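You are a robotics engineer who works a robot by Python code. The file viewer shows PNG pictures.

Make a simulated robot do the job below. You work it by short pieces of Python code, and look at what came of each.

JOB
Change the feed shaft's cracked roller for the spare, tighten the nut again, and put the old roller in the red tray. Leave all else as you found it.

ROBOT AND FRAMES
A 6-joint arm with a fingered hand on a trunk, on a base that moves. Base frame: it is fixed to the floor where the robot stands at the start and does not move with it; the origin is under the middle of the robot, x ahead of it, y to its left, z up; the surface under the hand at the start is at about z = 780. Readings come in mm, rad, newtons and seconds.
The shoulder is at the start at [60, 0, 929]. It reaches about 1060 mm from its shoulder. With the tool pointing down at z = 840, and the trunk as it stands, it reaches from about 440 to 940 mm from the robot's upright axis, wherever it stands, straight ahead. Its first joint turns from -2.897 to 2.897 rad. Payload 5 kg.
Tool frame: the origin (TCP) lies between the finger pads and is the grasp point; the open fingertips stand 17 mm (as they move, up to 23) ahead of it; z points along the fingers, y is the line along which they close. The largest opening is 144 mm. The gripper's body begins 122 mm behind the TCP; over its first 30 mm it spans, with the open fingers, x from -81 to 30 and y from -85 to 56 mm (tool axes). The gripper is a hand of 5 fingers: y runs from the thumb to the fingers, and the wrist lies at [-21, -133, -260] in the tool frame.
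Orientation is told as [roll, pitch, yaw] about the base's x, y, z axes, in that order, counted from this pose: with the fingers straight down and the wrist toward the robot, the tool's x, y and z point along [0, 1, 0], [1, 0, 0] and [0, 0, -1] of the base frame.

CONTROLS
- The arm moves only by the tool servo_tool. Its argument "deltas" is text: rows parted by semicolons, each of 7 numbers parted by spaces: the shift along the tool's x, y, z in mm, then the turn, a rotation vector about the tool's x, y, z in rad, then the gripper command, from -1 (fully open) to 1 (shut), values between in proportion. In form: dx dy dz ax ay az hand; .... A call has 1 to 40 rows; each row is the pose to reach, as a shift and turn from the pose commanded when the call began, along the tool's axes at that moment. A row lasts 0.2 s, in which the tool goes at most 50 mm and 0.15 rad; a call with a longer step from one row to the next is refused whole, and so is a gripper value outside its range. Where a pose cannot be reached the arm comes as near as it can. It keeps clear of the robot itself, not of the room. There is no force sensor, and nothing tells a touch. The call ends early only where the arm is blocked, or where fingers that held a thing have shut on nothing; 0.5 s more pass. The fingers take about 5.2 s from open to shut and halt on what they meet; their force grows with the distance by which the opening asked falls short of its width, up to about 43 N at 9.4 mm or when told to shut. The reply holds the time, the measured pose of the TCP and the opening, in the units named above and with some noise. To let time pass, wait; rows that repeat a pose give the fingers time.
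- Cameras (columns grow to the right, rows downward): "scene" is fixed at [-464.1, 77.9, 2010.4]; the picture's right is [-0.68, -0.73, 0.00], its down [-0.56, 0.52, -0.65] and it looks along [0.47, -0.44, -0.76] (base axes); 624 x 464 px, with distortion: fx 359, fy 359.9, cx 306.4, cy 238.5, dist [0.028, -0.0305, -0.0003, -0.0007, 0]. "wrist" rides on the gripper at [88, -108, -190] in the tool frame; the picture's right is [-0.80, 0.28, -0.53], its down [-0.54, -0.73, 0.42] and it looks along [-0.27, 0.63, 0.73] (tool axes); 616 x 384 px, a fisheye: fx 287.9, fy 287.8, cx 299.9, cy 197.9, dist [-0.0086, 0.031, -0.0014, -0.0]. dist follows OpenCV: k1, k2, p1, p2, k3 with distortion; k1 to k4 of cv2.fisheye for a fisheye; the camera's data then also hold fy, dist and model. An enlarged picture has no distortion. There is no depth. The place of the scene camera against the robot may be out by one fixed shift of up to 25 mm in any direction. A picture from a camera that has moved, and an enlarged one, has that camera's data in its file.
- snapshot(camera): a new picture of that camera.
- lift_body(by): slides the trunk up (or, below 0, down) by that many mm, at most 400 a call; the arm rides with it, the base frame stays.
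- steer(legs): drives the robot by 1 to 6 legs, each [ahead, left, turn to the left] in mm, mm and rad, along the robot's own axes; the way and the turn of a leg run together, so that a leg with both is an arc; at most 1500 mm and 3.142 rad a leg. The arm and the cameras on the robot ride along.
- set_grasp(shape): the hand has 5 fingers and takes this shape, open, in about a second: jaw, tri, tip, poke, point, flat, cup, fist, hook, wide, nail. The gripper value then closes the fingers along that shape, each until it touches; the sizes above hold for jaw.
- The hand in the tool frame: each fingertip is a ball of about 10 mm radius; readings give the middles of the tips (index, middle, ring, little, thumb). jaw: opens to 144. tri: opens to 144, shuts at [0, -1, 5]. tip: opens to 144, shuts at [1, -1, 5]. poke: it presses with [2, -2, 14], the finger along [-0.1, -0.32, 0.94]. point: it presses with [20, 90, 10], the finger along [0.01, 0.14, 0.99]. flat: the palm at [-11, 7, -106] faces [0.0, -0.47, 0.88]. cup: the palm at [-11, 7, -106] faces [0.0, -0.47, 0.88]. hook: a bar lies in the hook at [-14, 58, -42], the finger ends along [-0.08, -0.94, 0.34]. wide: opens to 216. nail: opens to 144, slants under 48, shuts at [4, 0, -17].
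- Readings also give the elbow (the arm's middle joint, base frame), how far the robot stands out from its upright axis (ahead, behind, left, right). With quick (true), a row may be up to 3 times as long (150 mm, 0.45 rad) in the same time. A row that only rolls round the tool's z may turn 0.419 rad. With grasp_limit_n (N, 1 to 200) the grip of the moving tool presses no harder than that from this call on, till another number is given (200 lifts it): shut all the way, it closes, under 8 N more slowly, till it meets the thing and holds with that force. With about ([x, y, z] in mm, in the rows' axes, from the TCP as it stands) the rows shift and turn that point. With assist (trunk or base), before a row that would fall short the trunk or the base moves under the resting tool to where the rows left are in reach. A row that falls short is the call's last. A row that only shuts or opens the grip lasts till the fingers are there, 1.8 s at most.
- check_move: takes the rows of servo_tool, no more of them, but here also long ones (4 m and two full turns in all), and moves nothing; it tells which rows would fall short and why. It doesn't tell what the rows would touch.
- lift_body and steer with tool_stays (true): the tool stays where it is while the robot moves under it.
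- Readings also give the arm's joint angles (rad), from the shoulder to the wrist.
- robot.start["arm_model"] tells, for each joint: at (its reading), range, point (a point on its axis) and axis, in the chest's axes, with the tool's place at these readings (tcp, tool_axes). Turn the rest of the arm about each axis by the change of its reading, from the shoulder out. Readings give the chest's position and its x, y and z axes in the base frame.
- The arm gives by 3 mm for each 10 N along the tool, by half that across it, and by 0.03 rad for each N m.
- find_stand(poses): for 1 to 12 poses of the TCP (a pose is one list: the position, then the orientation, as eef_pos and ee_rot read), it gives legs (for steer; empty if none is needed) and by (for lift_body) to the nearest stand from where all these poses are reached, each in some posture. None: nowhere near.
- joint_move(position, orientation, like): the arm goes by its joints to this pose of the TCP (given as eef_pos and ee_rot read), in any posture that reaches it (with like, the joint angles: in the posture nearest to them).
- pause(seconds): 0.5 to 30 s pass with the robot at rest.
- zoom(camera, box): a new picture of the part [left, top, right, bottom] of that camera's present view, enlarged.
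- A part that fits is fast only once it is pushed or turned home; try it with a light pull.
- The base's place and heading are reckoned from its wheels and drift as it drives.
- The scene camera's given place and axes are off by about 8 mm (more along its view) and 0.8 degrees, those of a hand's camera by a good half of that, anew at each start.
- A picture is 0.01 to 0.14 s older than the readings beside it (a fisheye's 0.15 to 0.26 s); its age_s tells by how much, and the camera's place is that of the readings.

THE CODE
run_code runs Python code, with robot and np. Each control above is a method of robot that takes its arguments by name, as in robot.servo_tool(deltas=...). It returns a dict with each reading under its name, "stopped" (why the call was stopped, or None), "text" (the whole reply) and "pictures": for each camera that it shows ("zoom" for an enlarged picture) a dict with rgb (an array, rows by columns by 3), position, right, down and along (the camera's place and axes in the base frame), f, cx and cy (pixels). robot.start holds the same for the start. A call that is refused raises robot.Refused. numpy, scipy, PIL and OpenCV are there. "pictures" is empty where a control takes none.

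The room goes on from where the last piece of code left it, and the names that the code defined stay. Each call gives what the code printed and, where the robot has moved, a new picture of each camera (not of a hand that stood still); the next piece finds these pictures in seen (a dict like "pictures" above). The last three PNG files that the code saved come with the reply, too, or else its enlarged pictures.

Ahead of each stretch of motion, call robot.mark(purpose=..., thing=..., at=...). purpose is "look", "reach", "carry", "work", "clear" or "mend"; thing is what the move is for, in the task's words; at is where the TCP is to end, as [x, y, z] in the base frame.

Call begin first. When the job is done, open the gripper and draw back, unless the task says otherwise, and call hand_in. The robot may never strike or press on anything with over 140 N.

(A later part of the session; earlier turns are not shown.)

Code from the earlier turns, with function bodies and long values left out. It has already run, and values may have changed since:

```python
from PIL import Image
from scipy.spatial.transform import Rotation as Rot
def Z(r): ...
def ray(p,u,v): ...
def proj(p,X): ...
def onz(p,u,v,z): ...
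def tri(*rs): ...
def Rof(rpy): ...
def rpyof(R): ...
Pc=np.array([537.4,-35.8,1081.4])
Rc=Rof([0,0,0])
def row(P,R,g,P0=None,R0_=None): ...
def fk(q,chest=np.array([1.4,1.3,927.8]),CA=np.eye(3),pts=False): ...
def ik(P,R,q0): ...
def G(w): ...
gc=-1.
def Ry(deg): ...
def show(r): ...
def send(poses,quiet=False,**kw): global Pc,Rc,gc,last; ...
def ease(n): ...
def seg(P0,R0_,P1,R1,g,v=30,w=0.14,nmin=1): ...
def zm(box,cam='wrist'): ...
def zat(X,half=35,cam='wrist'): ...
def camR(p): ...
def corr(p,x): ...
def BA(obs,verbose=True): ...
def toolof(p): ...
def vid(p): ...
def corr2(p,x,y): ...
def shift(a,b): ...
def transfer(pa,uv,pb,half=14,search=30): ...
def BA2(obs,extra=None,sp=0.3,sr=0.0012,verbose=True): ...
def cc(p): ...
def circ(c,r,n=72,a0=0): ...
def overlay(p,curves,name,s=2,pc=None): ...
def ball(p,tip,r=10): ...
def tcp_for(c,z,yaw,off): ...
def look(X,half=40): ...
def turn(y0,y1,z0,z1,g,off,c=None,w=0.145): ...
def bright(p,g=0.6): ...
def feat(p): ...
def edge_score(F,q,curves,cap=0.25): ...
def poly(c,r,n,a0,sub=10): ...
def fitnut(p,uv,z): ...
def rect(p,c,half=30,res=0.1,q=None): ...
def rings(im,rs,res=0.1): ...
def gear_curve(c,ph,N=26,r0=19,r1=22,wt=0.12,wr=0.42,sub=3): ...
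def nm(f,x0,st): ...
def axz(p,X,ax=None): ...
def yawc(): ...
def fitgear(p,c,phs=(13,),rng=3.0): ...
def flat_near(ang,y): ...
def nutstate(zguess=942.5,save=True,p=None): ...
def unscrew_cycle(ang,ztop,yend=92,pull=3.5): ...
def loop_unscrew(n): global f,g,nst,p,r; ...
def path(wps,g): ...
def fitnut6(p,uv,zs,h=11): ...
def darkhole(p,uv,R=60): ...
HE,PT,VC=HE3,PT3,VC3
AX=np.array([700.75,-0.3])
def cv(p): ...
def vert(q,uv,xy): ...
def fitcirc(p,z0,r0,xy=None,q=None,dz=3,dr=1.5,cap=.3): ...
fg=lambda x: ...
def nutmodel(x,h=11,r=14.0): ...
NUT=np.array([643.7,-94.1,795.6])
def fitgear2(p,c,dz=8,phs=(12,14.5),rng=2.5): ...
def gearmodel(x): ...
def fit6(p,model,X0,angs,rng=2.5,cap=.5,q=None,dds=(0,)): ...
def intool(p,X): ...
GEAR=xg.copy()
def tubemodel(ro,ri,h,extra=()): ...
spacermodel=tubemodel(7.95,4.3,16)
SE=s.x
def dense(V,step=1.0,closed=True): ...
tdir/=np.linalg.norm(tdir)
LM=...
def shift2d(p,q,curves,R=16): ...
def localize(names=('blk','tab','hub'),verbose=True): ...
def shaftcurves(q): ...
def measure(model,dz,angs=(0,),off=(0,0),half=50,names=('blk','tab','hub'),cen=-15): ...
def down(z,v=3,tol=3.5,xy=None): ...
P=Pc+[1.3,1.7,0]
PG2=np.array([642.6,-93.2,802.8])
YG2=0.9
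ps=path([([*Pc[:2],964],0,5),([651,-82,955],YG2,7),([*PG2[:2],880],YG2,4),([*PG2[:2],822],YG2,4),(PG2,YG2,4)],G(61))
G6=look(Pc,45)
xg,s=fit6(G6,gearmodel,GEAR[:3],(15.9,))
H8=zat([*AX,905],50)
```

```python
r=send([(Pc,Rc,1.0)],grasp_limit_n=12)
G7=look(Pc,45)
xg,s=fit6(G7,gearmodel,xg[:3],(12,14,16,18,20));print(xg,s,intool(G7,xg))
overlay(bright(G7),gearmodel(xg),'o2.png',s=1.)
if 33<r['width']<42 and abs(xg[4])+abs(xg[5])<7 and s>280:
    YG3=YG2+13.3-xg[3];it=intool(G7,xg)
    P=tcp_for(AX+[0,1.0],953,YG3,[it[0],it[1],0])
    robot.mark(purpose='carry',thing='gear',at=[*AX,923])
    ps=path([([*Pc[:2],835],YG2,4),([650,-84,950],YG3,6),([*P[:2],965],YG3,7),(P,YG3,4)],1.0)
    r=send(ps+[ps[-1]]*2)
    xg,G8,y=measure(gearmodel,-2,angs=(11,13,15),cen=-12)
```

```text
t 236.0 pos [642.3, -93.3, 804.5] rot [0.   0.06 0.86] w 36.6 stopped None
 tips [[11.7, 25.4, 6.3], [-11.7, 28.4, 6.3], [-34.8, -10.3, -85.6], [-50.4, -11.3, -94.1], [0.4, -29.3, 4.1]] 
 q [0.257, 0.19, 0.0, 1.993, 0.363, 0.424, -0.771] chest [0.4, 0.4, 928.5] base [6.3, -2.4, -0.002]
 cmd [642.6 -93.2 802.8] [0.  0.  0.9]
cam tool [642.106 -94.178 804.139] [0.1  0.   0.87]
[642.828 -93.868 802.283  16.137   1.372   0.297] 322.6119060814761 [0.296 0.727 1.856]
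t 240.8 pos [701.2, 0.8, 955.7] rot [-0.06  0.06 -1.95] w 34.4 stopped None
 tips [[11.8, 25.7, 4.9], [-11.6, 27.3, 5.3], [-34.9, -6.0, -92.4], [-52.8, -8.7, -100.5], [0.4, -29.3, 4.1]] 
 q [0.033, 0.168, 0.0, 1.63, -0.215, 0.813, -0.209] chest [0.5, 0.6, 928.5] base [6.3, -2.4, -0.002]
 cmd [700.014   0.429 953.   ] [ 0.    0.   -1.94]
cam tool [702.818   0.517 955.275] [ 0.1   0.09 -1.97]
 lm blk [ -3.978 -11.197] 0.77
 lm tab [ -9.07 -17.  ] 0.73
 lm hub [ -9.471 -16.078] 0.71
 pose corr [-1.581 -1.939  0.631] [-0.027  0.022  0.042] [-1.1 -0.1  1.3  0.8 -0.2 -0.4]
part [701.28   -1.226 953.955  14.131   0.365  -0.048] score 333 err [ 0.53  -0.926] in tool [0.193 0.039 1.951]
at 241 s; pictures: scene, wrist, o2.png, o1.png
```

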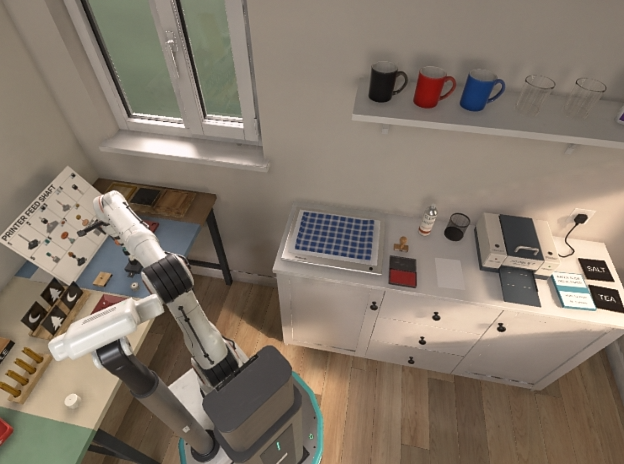

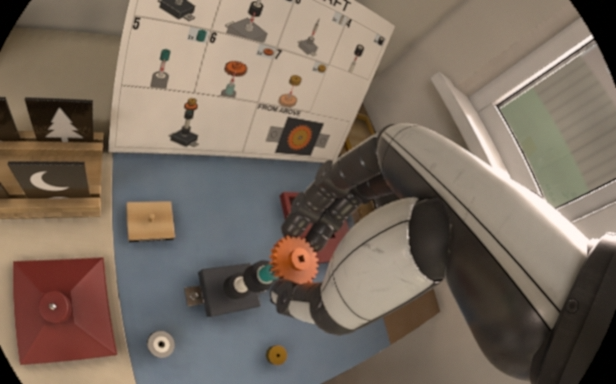

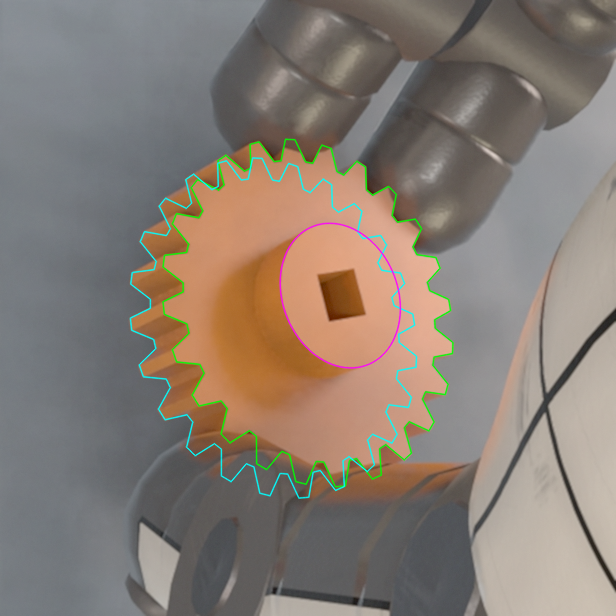

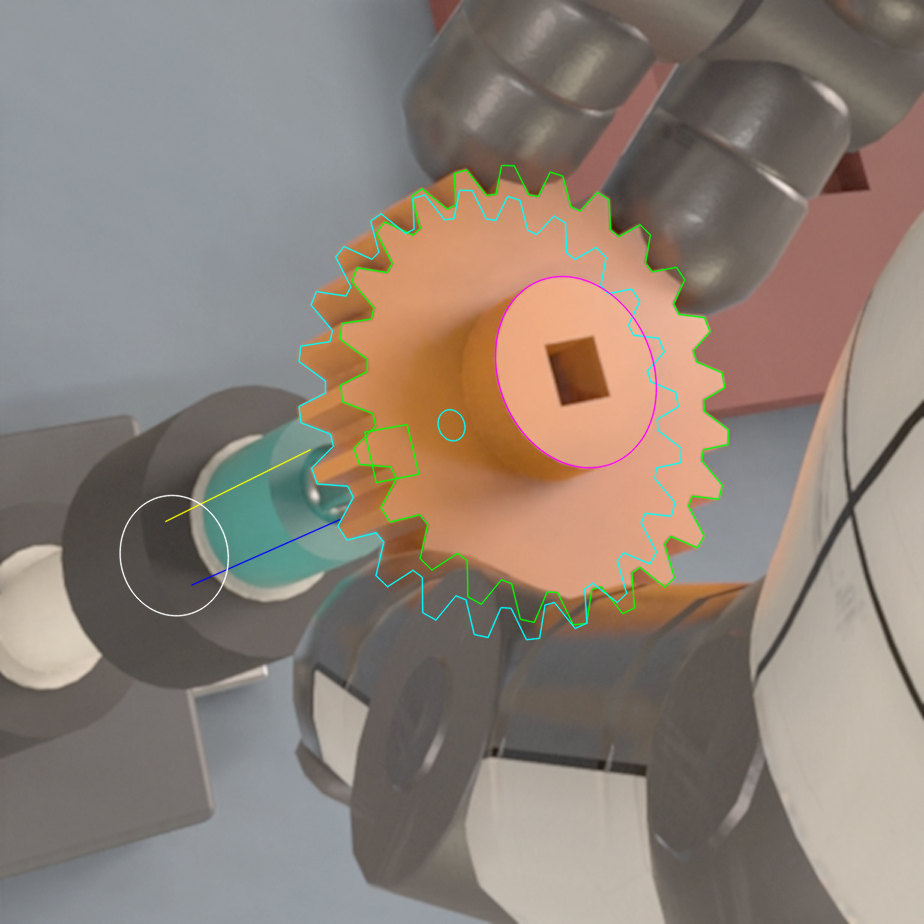

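```python
YG3-=0.8
P=Pc+[-0.4,0.7,-5]
ps=seg(Pc,Rc,P,Ry(YG3),1.0,nmin=3)
r=send(ps+[ps[-1]]*2)
xg,G9,y=measure(gearmodel,-2,angs=(13.3,),cen=-10)
```

```text
t 241.9 pos [700.5, 1.2, 949.7] rot [-0.23  0.11 -2.52] w 33.5 stopped None
 tips [[12.4, 25.7, 5.6], [-13.3, 26.8, 5.2], [-34.9, -6.0, -92.4], [-52.8, -8.7, -100.5], [0.0, -29.7, 5.0]] 
 q [0.03, 0.168, 0.0, 1.642, -0.223, 0.798, -0.187] chest [0.5, 0.6, 928.5] base [6.3, -2.4, -0.002]
 cmd [699.614   1.129 948.   ] [ 0.    0.   -2.74]
cam tool [699.771  -0.064 949.959] [-0.07  0.19 -2.53]
 lm blk [-2.125  1.286] 0.77
 lm tab [-5.43   2.136] 0.73
 lm hub [-4.526  2.928] 0.71
 pose corr [ 0.439 -0.298  0.501] [-0.013  0.003  0.038] [-1.1  0.3  1.1  0.1 -0.2 -0.4]
part [700.895  -0.388 947.896  12.977   0.733  -0.245] score 332 err [ 0.145 -0.088] in tool [0.007 0.693 2.561]
at 242 s; pictures: scene, wrist, o1.png
```

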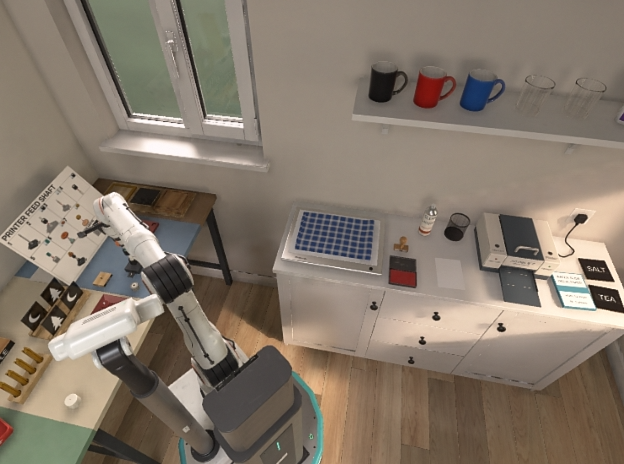

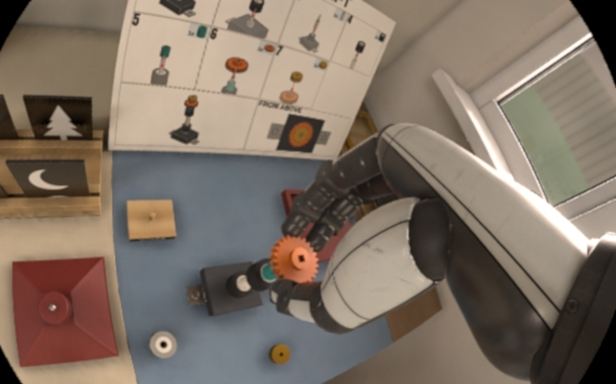

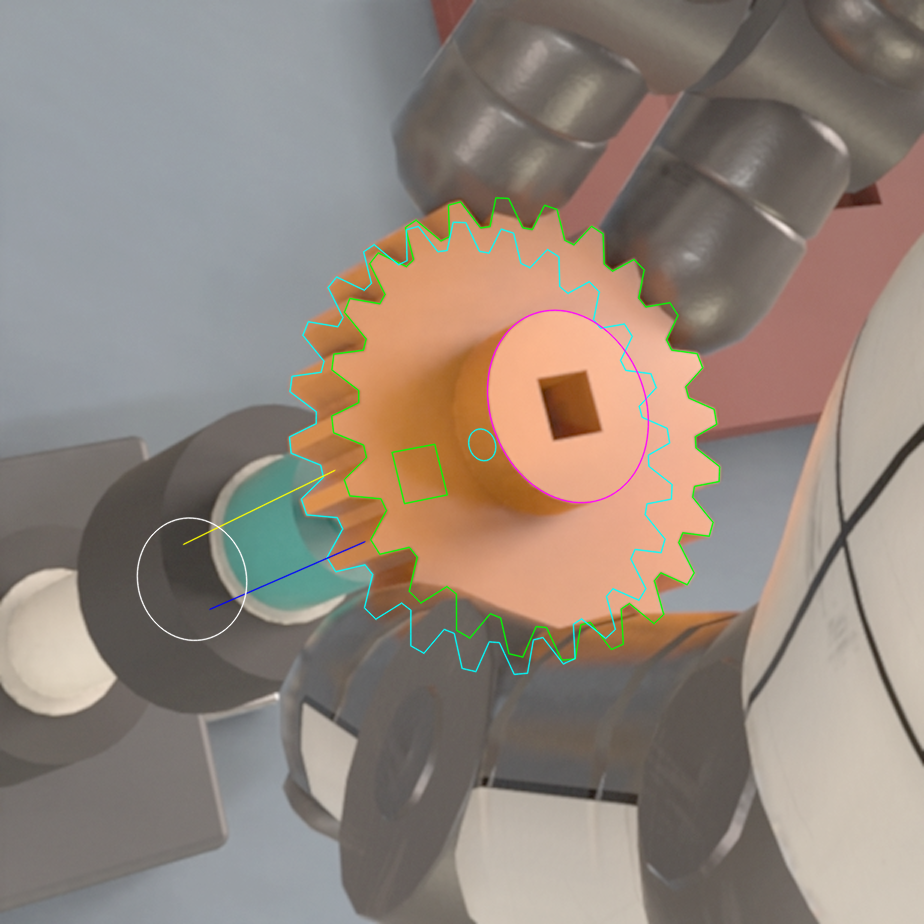

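```python
ok=down(941,v=2,tol=4) and down(930,v=2.5,tol=4) and down(920.5,v=3,tol=6)
xg,G10,y=measure(gearmodel,-2,angs=(12,13.3,15),cen=-3,names=('blk','tab'))
```

```text
z 941 pos [699.4, 0.9, 942.6] lag 1.6 w 33.5
z 930 pos [700.3, 1.5, 932.3] lag 2.3 w 33.9
z 920.5 pos [699.8, 2.0, 922.6] lag 2.1 w 35.0
cam tool [700.287   1.408 922.678] [ 0.03 -0.07 -2.49]
 lm blk [-5.989 -3.4  ] 0.77
 lm tab [-12.195  -6.246] 0.73
 pose corr [-0.388 -1.394  1.31 ] [-0.015  0.006  0.041] [-1.4 -0.1  1.3  0.1]
part [700.302  -0.261 922.412  13.929   0.197  -0.016] score 340 err [-0.448  0.039] in tool [-0.258  0.412  1.577]
at 246 s; pictures: scene, wrist, o1.png
```

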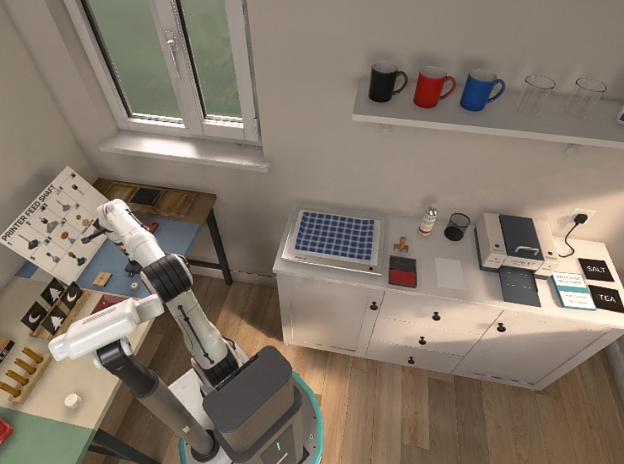

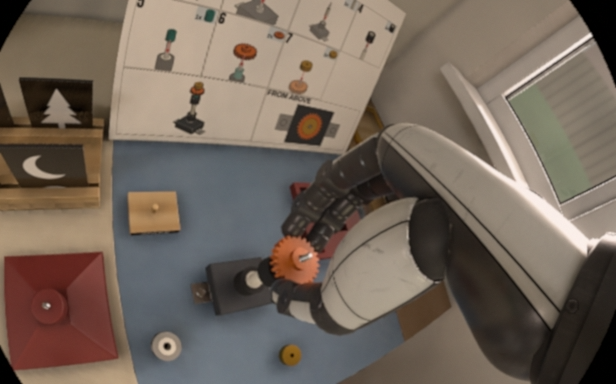

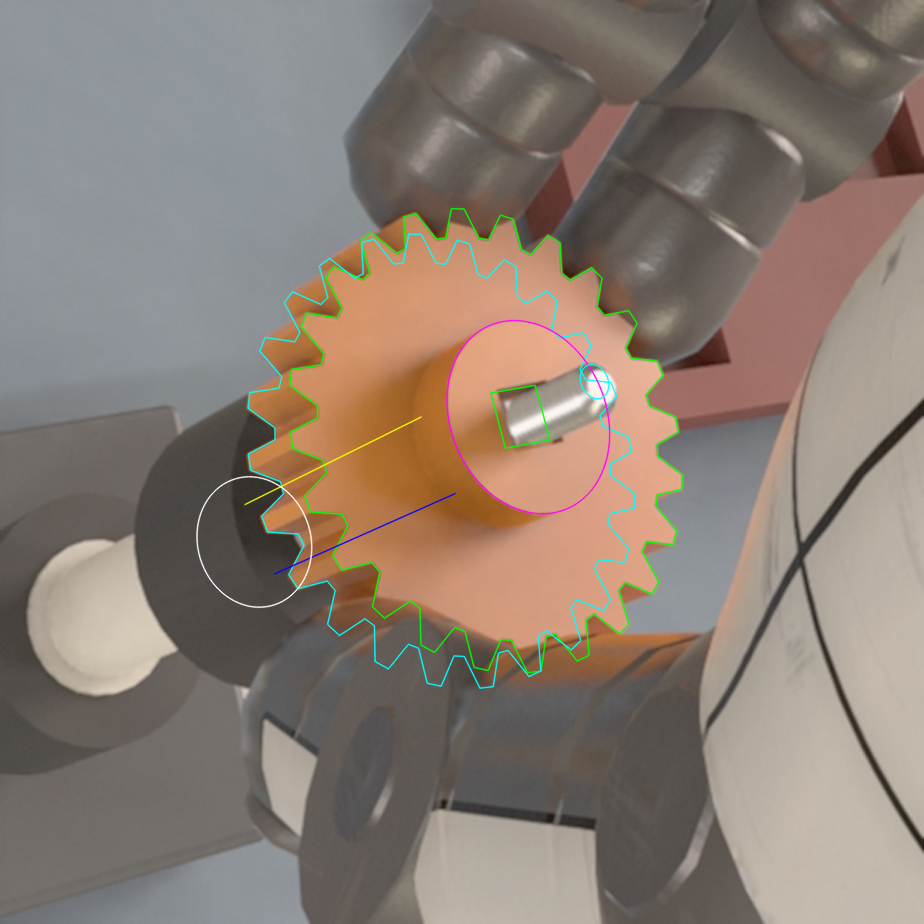

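```python
robot.mark(purpose='work',thing='gear',at=[*Pc[:2],919])
down(918.8)
robot.mark(purpose='clear',thing='gear',at=[*Pc[:2],964])
P=np.r_[Pc[:2],921]
r=send([(P,Rc,1.0),(P,Rc,G(56))],quiet=True)
nm10=lambda x:nutmodel(x,10)
N4=zat(NUT,25);y=localize(('blk','tab'))
xn,s=fit6(N4,nm10,NUT-[0,0,1],(17,21.5,26),q=corr2(N4,HE,y));print(xn,s)
NA=xn[3];YN=flat_near(NA,0);print(YN)
nxy=onz(corr2(N4,HE,y),*proj(corr2(N4,HE,y),xn[:3]),795.3);print(nxy)
PN=tcp_for(nxy[:2]+[0,1.0],793.6,YN,[0,0.7,0])
robot.mark(purpose='reach',thing='nut',at=PN.tolist())
ps=path([([*Pc[:2],964],YG3,5),([651,-82,955],YN,7),([*PN[:2],880],YN,4),([*PN[:2],815],YN,4),([*PN[:2],796.3],YN,5)],lambda t:G(56) if t<6 else G(42))
r=send(ps+[ps[-1]]*2)
N5=look(Pc,42)
xn,s=fit6(N5,nm10,NUT-[0,0,1],(NA,));print(xn,s,intool(N5,xn))
overlay(bright(N5),nm10(xn),'o1.png',s=1.)
H9=zat([*AX,912],50);overlay(bright(H9),gearmodel(np.r_[AX,921.9,13.3,0,0])+shaftcurves(cc(H9))[4:],'o2.png',s=1.5)
```

```text
z 918.8 pos [700.2, 1.7, 922.3] lag 3.5 w 35.3
 lm blk [-11.728  -1.96 ] 0.74
 lm tab [-19.143  -1.497] 0.73
 pose corr [ 0.477 -1.93   1.151] [-0.024  0.001  0.051] [-1.6  0.4  1.6 -0.3]
[644.476 -95.367 793.382  21.503   0.01   -0.308] 146.81062044679987
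6.50338775184899
[644.195 -94.216 795.3  ]
t 253.1 pos [643.0, -93.0, 797.9] rot [ 0.11 -0.17  6.36] w 43.9 stopped None
 tips [[12.0, 31.6, 4.9], [-12.4, 31.1, 5.3], [-34.8, -9.8, -79.0], [-51.7, -11.6, -87.8], [-0.5, -32.4, 4.6]] 
 q [0.281, 0.216, 0.0, 1.977, 0.504, 0.473, -1.023] chest [1.2, -0.3, 929.5] base [6.3, -2.4, -0.002]
 cmd [643.5   -93.295 796.3  ] [0.  0.  6.5]
cam tool [643.423 -95.093 796.344] [ 0.12 -0.07  6.32]
[644.084 -95.3   793.234  21.27   -0.162   0.012] 159.17110990091902 [-0.285  0.631  3.109]
at 253 s; pictures: scene, wrist, o1.png, o2.png
```

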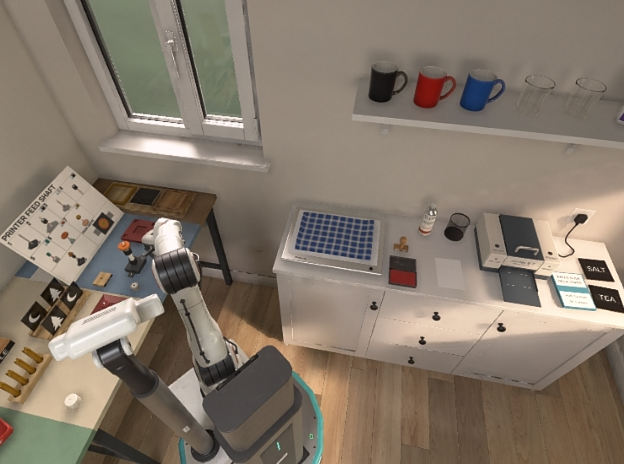

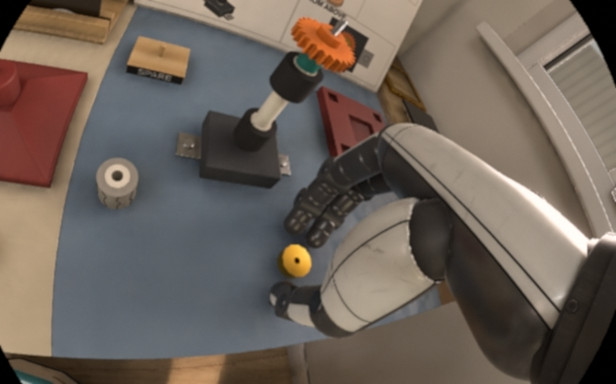

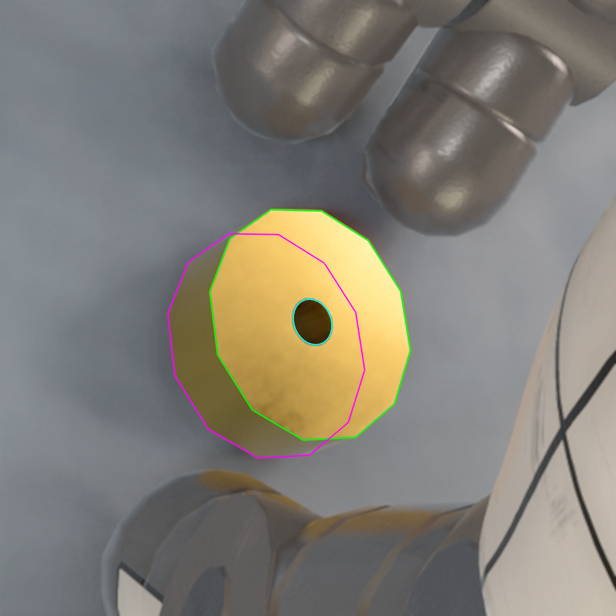

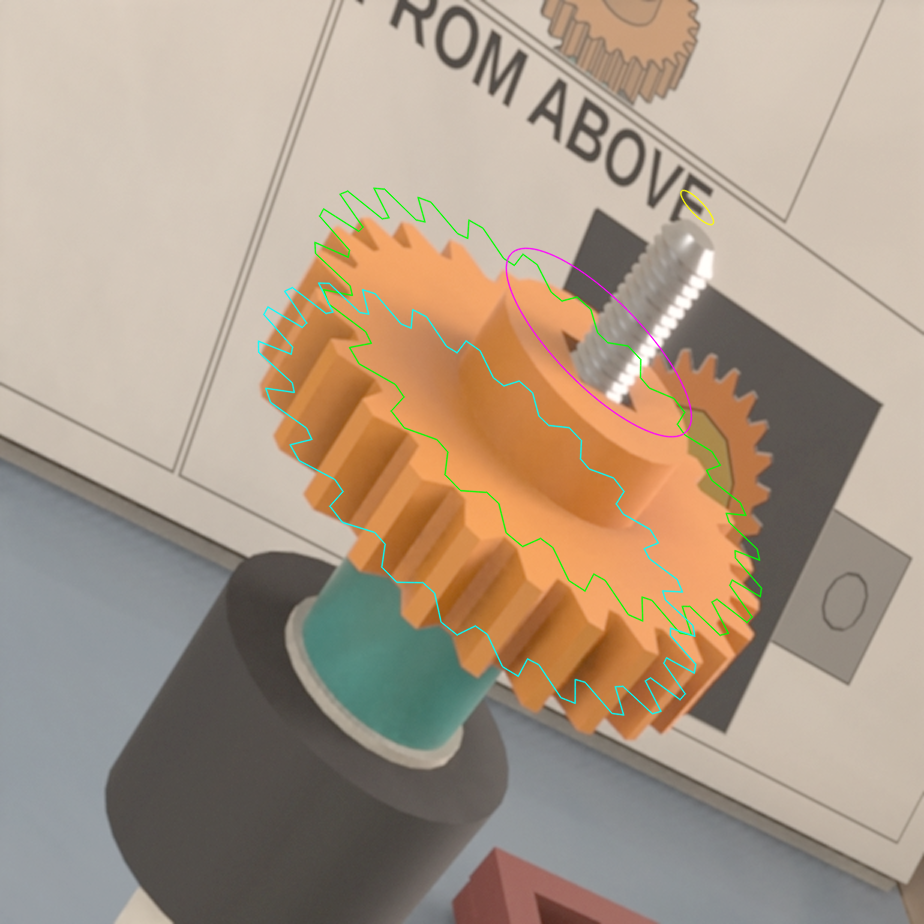

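```python
P=Pc+[0,0,-1.2]
r=send([(P,Rc,gc),(P,Rc,1.0)],grasp_limit_n=12)
N6=look(Pc,42)
xn,s=fit6(N6,nm10,xn[:3],(NA-4,NA,NA+4));print(xn,s,intool(N6,xn))
overlay(bright(N6),nm10(xn),'o1.png',s=1.5)
```

```text
t 255.4 pos [642.9, -94.2, 797.7] rot [ 0.11 -0.06  6.36] w 17.6 stopped None
 tips [[12.0, 14.6, 5.1], [-13.0, 18.3, 5.7], [-34.1, -9.5, -85.8], [-51.7, -10.2, -94.0], [0.6, -22.5, 4.4]] 
 q [0.281, 0.216, 0.0, 1.977, 0.503, 0.473, -1.021] chest [1.0, -0.3, 929.5] base [6.3, -2.4, -0.002]
 cmd [643.5   -93.295 795.1  ] [0.  0.  6.5]
cam tool [642.933 -95.064 796.052] [0.14 0.02 6.33]
[642.982 -95.534 792.636  19.41    0.738   0.3  ] 115.83190644311502 [-0.482 -0.001  3.415]
at 255 s; pictures: scene, wrist, o1.png
```

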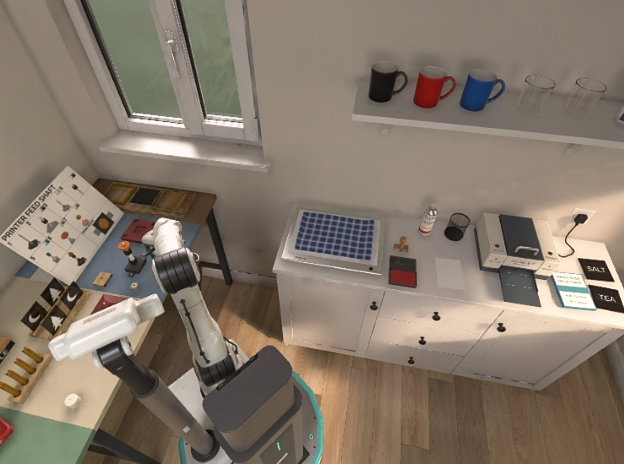

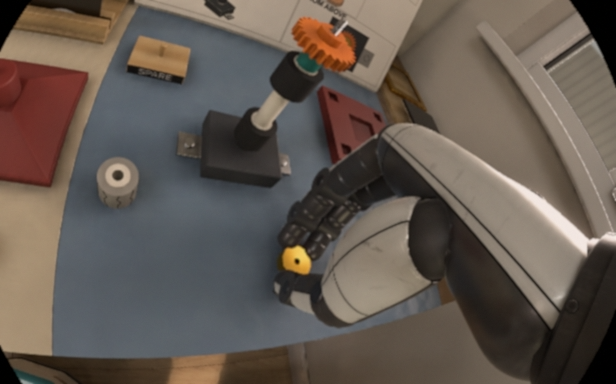

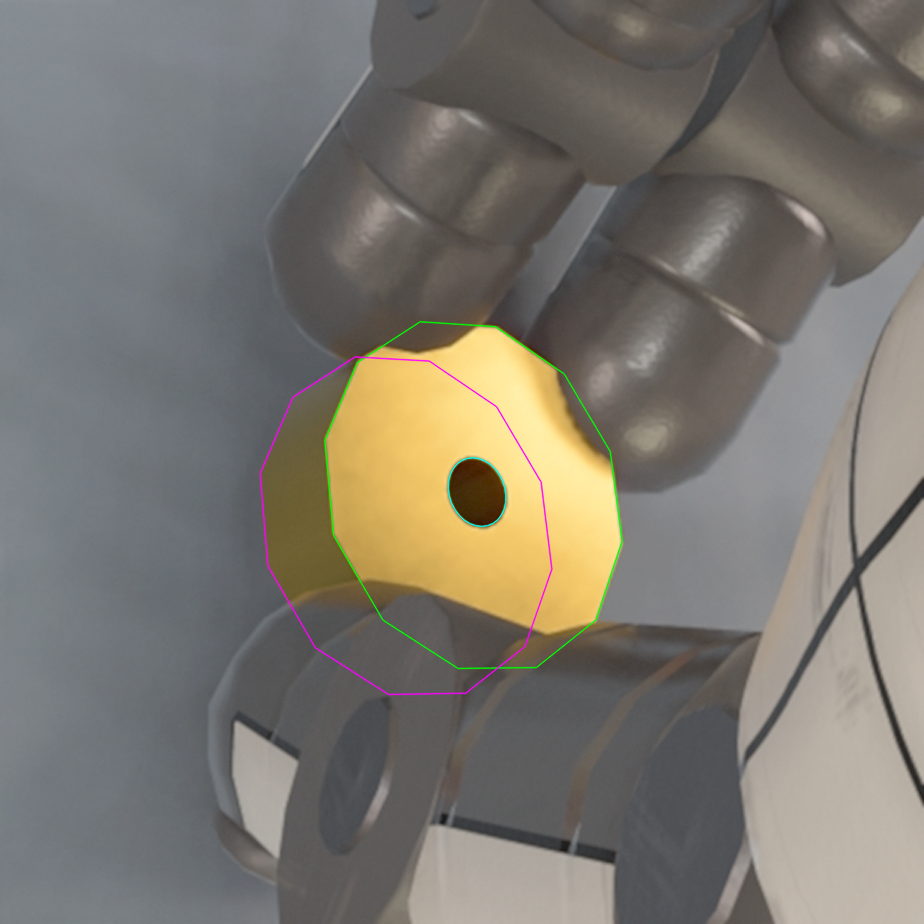

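```python
mir=lambda X:np.r_[2*(PT['screwL']+PT['screwR'])[:2]/2-X[:2],X[2]]
LM['tabR']=([dense([mir(PT['tab1'])-tdir*23,mir(PT['tab1']),mir(PT['tab2']),mir(PT['tab2'])-tdir*23],.5,False),circ(PT['screwR'],4.4,40)],30)
robot.mark(purpose='carry',thing='nut',at=[*AX,950])
r=send(seg(Pc,Rc,Pc+[0,0,30],Rc,1.0,v=8),quiet=True)
N7=look(Pc,42)
xn,s=fit6(N7,nm10,toolof(N7)[0]-[0,0,3.4],(15,19,23));it=intool(N7,xn);print(xn,s,it,r['width'])
overlay(bright(N7),nm10(xn),'o2.png',s=1.)
if s>90 and it[2]<6.5 and 14<r['width']<22:
    P=tcp_for(AX+[0,0.8],962,90,[it[0],it[1],0])
    ps=path([([*Pc[:2],900],YN,5),([655,-75,968],25,6),([*P[:2],972],90,11),(P,90,4)],1.0)
    r=send(ps+[ps[-1]]*2)
    xn,N8,y=measure(nm10,-3.4,angs=(5,10,15,20),cen=-12,names=('tab','tabR','plA','hub'),half=45)
```

```text
cam tool [642.687 -96.341 824.794] [ 0.16 -0.24  6.35]
[642.912 -96.934 820.799  17.516   0.488  -0.153] 119.24655221484076 [-0.625  0.142  3.993] 17.2
t 262.5 pos [700.2, 1.0, 962.5] rot [ 0.17  0.06 90.01] w 17.1 stopped None
 tips [[12.0, 14.6, 5.1], [-12.4, 18.2, 5.9], [-35.9, -5.7, -93.0], [-52.5, -7.4, -100.0], [0.9, -22.3, 3.6]] 
 q [0.199, 0.73, 0.0, 0.798, -0.101, 2.14, -2.443] chest [1.7, -0.1, 928.5] base [6.3, -2.4, -0.002]
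 cmd [700.125   0.358 962.   ] [ 0.  0. 90.]
cam tool [701.928  -1.017 960.89 ] [ 0.13  0.01 90.01]
 lm tab [-9.699  5.42 ] 0.53
 lm tabR [-7.665 -1.266] 0.7
 lm plA [-11.733   1.943] 0.81
 lm hub [-10.871   6.828] 0.7
 pose corr [0.422 0.488 2.45 ] [-0.023  0.    -0.003] [ 1.7 -0.8 -1.8  4.7 -0.1 -1.2  0.5 -2.7]
part [702.78   -0.61  959.438  11.798   0.001   1.362] score 98 err [ 2.03 -0.31] in tool [-0.438 -0.08   3.901]
at 263 s; pictures: scene, wrist, o2.png, o1.png
```

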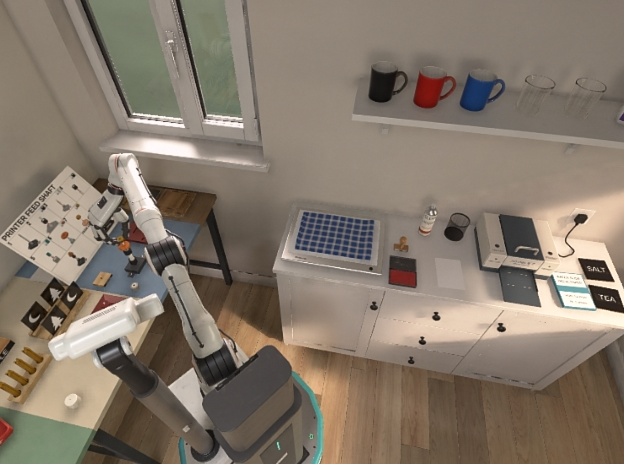

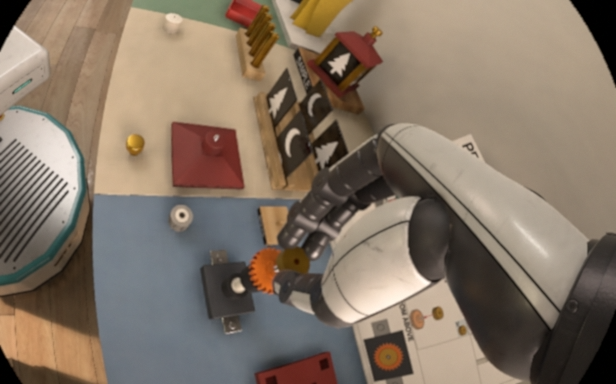

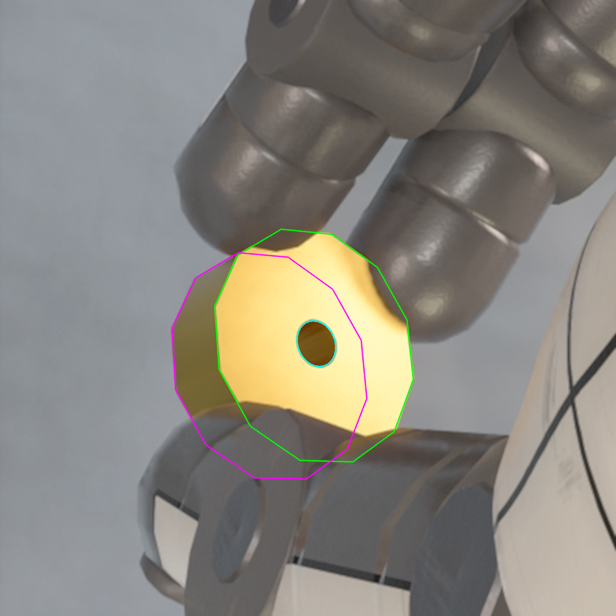

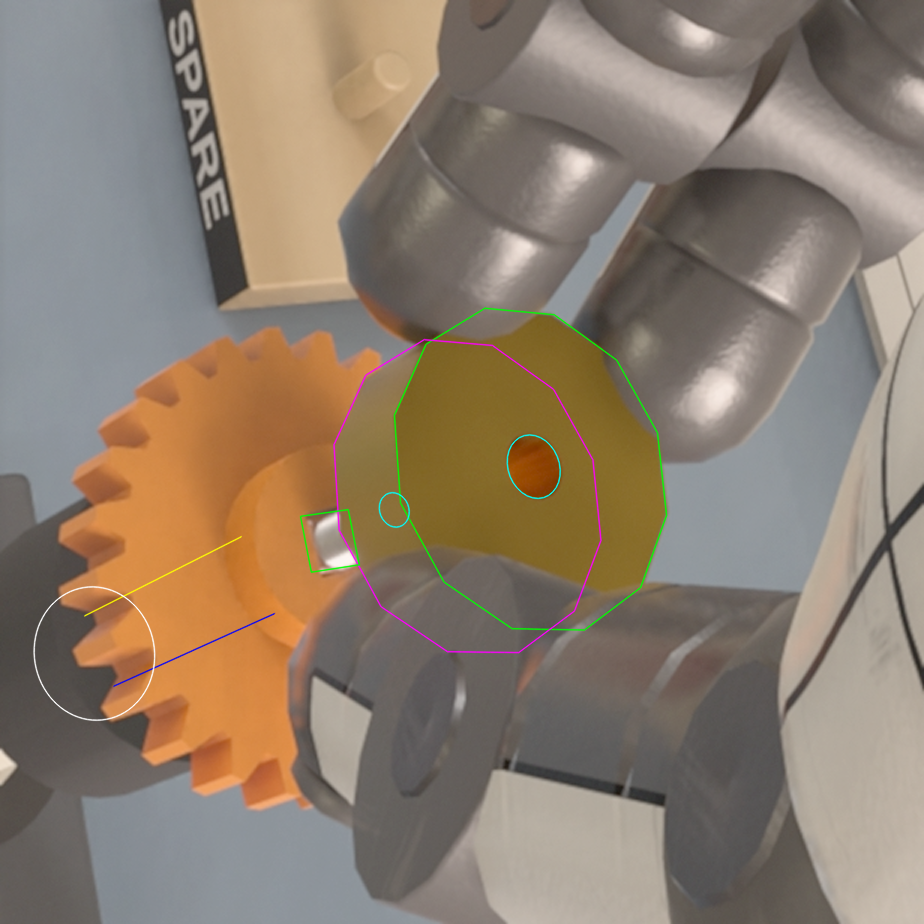

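```python
def nut_vs_gear(p=None,dz=-3.9,angs=(0,5,10,15,20,25),scene=False):
    p=look(Pc+[0,0,-12],45) if p is None else p
    xg,sg=fit6(p,gearmodel,np.array([*AX,920.5]),(12,13.5,15),rng=3.2)
    xn,sn=fit6(p,nm10,toolof(p)[0]+[0,0,dz],angs)
    Rn=Rot.from_rotvec(np.radians([xn[4],xn[5],0])).as_matrix();bot=xn[:3]+Rn@[0,0,-14.5]
    v=xg[:2]-cc(p)['position'][:2];v/=np.linalg.norm(v);e=np.array([-v[1],v[0]]);d=bot[:2]-xg[:2]
    print('gear',xg,round(sg),'\nnut',xn,round(sn),'in tool',intool(p,xn),'\n bottom err',d,'along',round(d@v,2),'lat',round(d@e,2),'top z',round(xn[2]-xg[2]+921.9,2))
    overlay(bright(p),nm10(xn)+gearmodel(xg),'o1.png',s=1.5)
    if scene:
        S=zat([*AX,940],14,'scene');Image.fromarray(bright(S,.8)['rgb']).resize((1248,916),Image.BICUBIC).save('o2.png');return xn,xg,d,S
    return xn,xg,d,p
xn,xg,d,S=nut_vs_gear(N8,scene=True)
qs=corr(S,SE)
a,sa=shift2d(S,qs,gearmodel(np.r_[AX,921.9,xg[3],0,0]));b,sb=shift2d(S,qs,nm10(np.r_[AX,xn[2]-xg[2]+921.9,xn[3:]]))
J=np.stack([proj(qs,np.r_[AX,959]+e)-proj(qs,np.r_[AX,959]) for e in np.eye(3)],1);print(a,sa,b,sb,J,np.linalg.solve(J[:,:2],b-a))
```

```text
gear [700.152  -1.533 920.8    18.588  -0.433   1.312] 232 
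nut [702.373  -1.077 956.959  11.576   0.003   1.295] 98 in tool [-0.453 -0.059  3.931] 
 bottom err [1.893 0.457] along 1.57 lat -1.16 top z 958.06
[1.247 0.56 ] 0.49616861328120065 [ 0.653 -5.1  ] 0.5455002653495507 [[-1.721 -3.768 -1.568]
 [-2.182  2.06  -2.547]] [ 1.916 -0.718]
at 263 s; pictures: o1.png, o2.png
```

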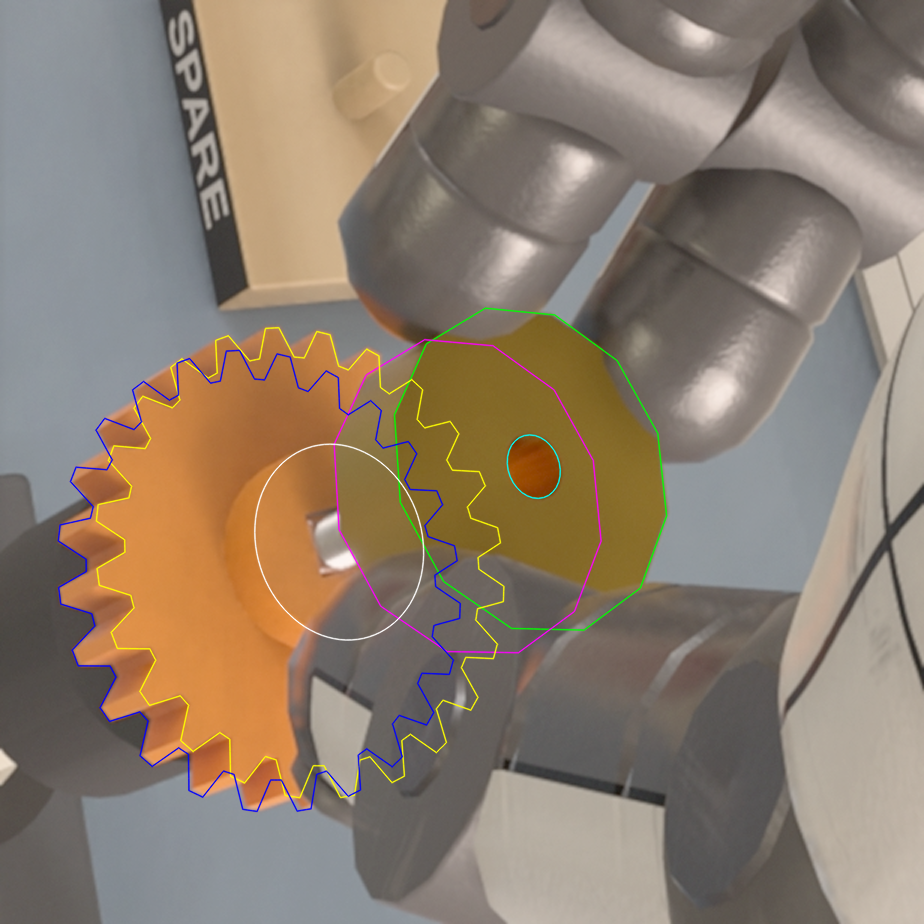

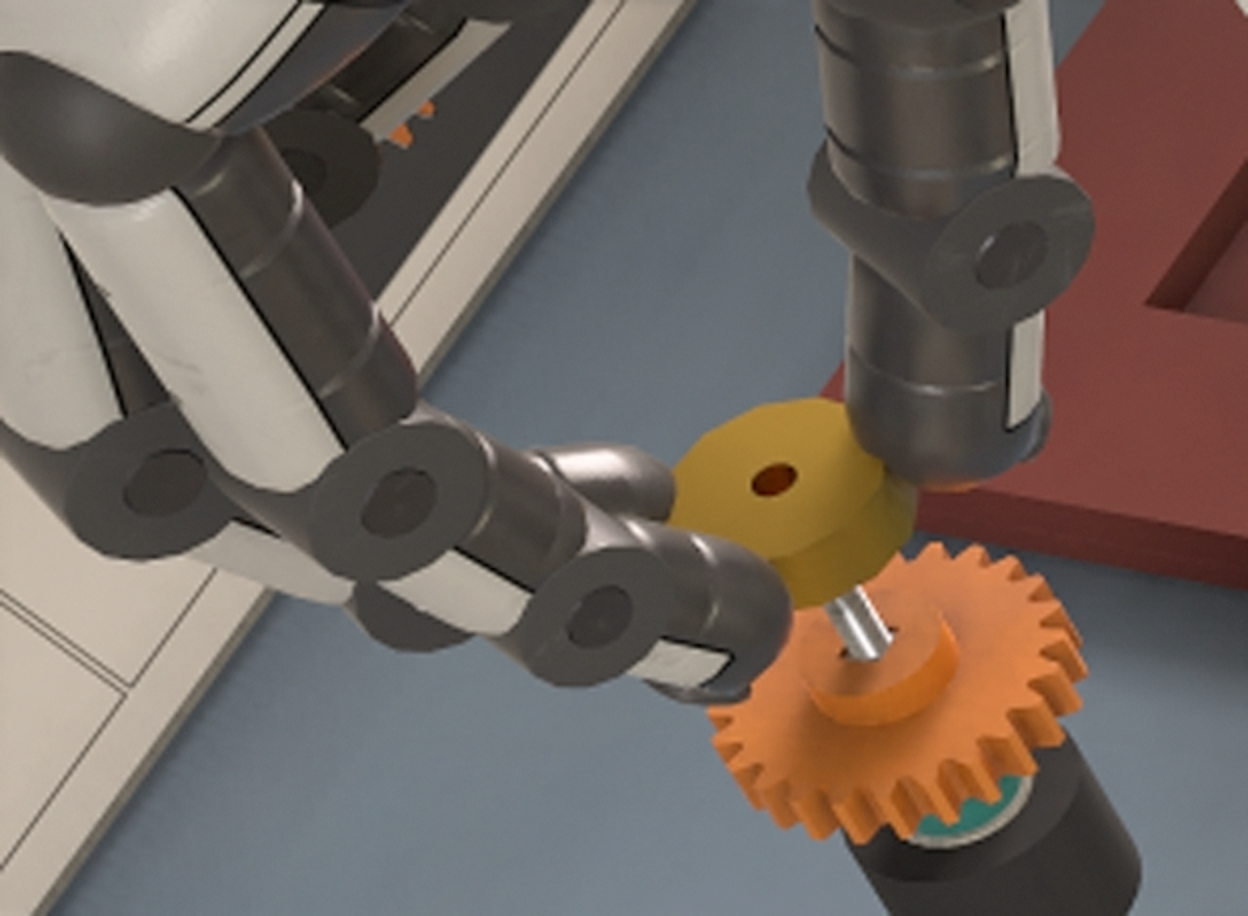

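```python
def both():
    xn,xg,d,S=nut_vs_gear(scene=True);qs=corr(S,SE)
    a,sa=shift2d(S,qs,gearmodel(np.r_[AX,921.9,xg[3],0,0]));b,sb=shift2d(S,qs,nm10(np.r_[AX,xn[2]-xg[2]+921.9,xn[3:]]))
    J=np.stack([proj(qs,np.r_[AX,955]+e)-proj(qs,np.r_[AX,955]) for e in np.eye(3)],1)
    cp=robot.snapshot(camera='wrist')['pictures']['wrist']['position'];dv=xn[:3]-cp;dv/=np.linalg.norm(dv)
    d0=np.r_[xn[:2]-xg[:2],0];k=np.linalg.lstsq((J@dv)[:,None],b-a-J@d0,rcond=None)[0][0]
    print('scene xy',np.linalg.solve(J[:,:2],b-a),round(sa,2),round(sb,2),'k',round(k,2),'fused top err',d0+k*dv,'resid',b-a-J@(d0+k*dv),'bottom',d+k*dv[:2])
    return xn,xg
ps=seg(Pc,Rc,Pc+[-1.2,0.4,-3.5],Rc,1.0,nmin=3)
r=send(ps+[ps[-1]]*2)
xn,xg=both()
```

```text
t 263.6 pos [698.6, 0.3, 959.8] rot [ 0.06  0.06 90.01] w 17.1 stopped None
 tips [[12.0, 14.6, 5.1], [-12.4, 18.2, 5.9], [-35.9, -5.7, -93.0], [-52.5, -7.4, -100.0], [0.9, -22.3, 3.6]] 
 q [0.199, 0.721, 0.0, 0.819, -0.093, 2.124, -2.442] chest [1.7, -0.1, 928.5] base [6.3, -2.4, -0.002]
 cmd [698.925   0.758 958.5  ] [ 0.  0. 90.]
cam tool [699.048   0.166 958.665] [ 0.13  0.07 89.94]
gear [698.464  -1.332 922.72   18.378  -0.552  -0.353] 215 
nut [699.544   0.254 954.503  12.097  -0.008   1.214] 98 in tool [-0.505  0.095  4.161] 
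 bottom err [0.773 1.584] along 1.7 lat 0.45 top z 953.68
scene xy [ 2.755 -0.48 ] 0.51 0.55 k -3.81 fused top err [-0.325 -0.132  3.092] resid [0.836 0.407] bottom [-0.633 -0.134]
at 264 s; pictures: scene, wrist, o1.png, o2.png
```

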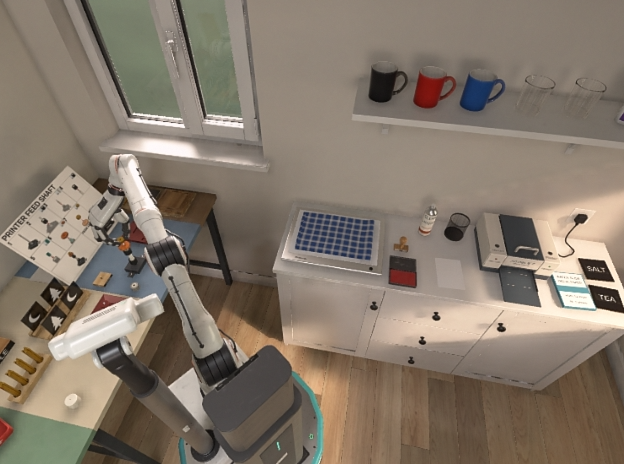

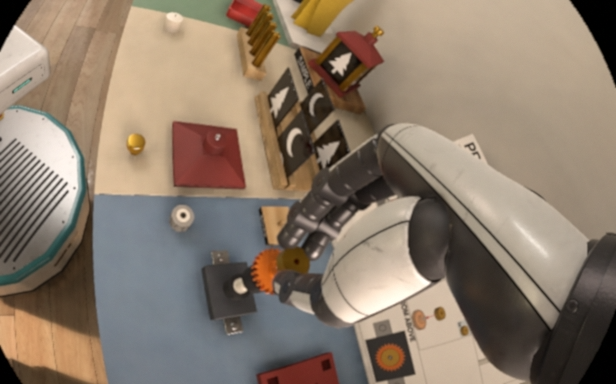

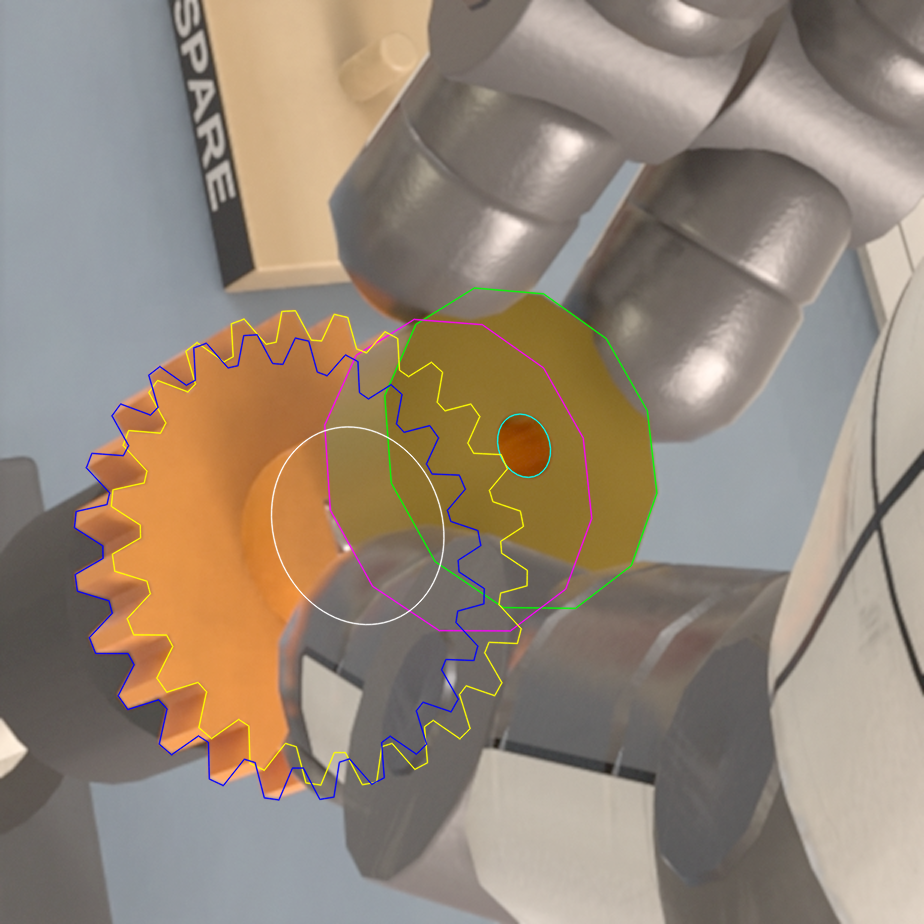

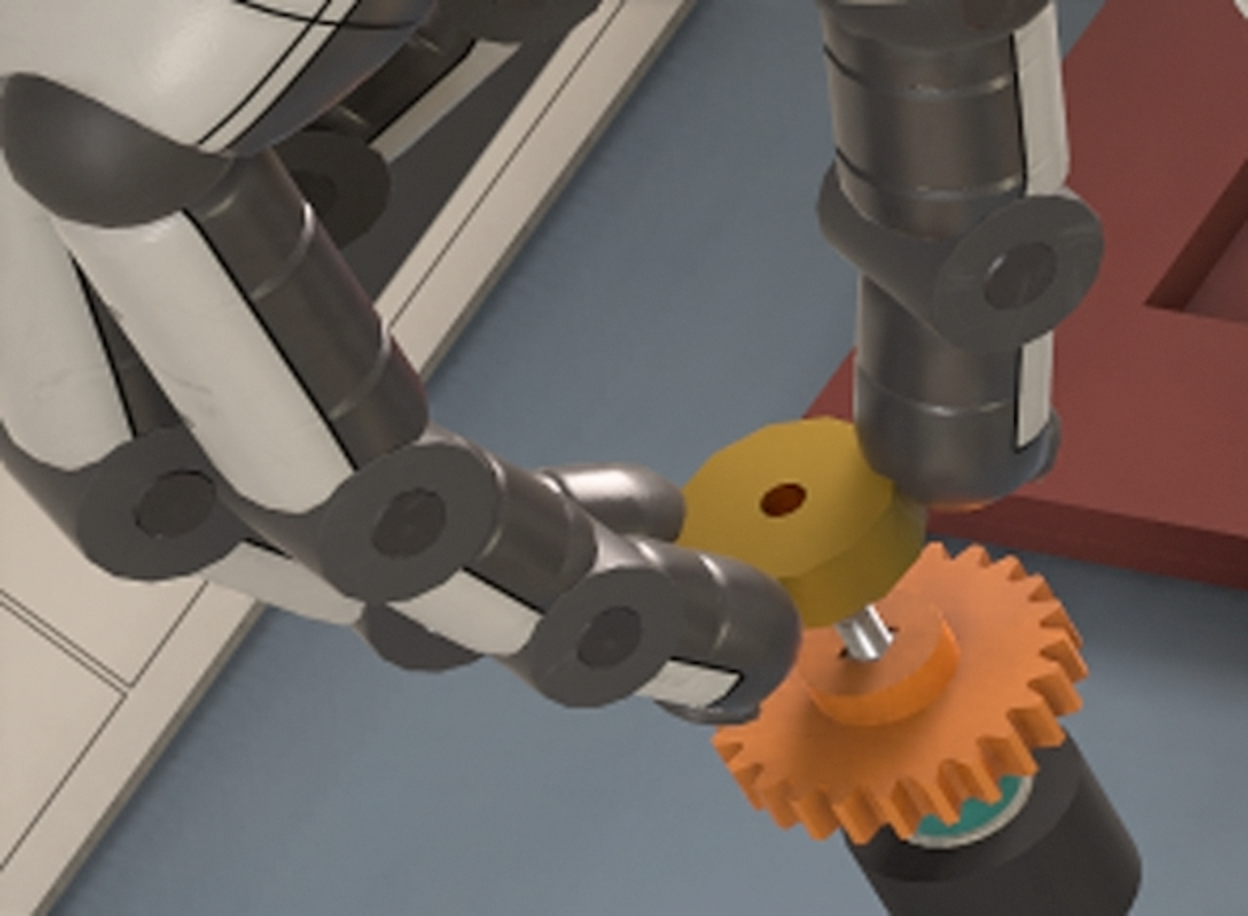

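```python
ok=down(951.5,v=1.5,tol=3.2,xy=Pc[:2]+[0.4,0]) and down(946.5,v=1.5,tol=6)
xn,xg=both()
```

```text
z 951.5 pos [699.5, 1.5, 952.0] lag 0.5 w 17.8
z 946.5 pos [700.1, 1.3, 948.9] lag 2.4 w 17.3
cam tool [701.248  -0.321 948.758] [ 0.1  -0.06 89.98]
gear [699.433   1.401 917.304  11.648   2.512  -6.458] 148 
nut [701.892  -0.196 944.637  10.772   1.126   1.042] 101 in tool [-0.651  0.121  4.119] 
 bottom err [ 2.195 -1.312] along 0.38 lat -2.53 top z 949.23
scene xy [-4.573  2.5  ] 0.32 0.54 k 9.36 fused top err [ 5.922  2.651 -7.593] resid [6.762 3.33 ] bottom [5.659 2.936]
at 266 s; pictures: scene, wrist, o1.png, o2.png
```

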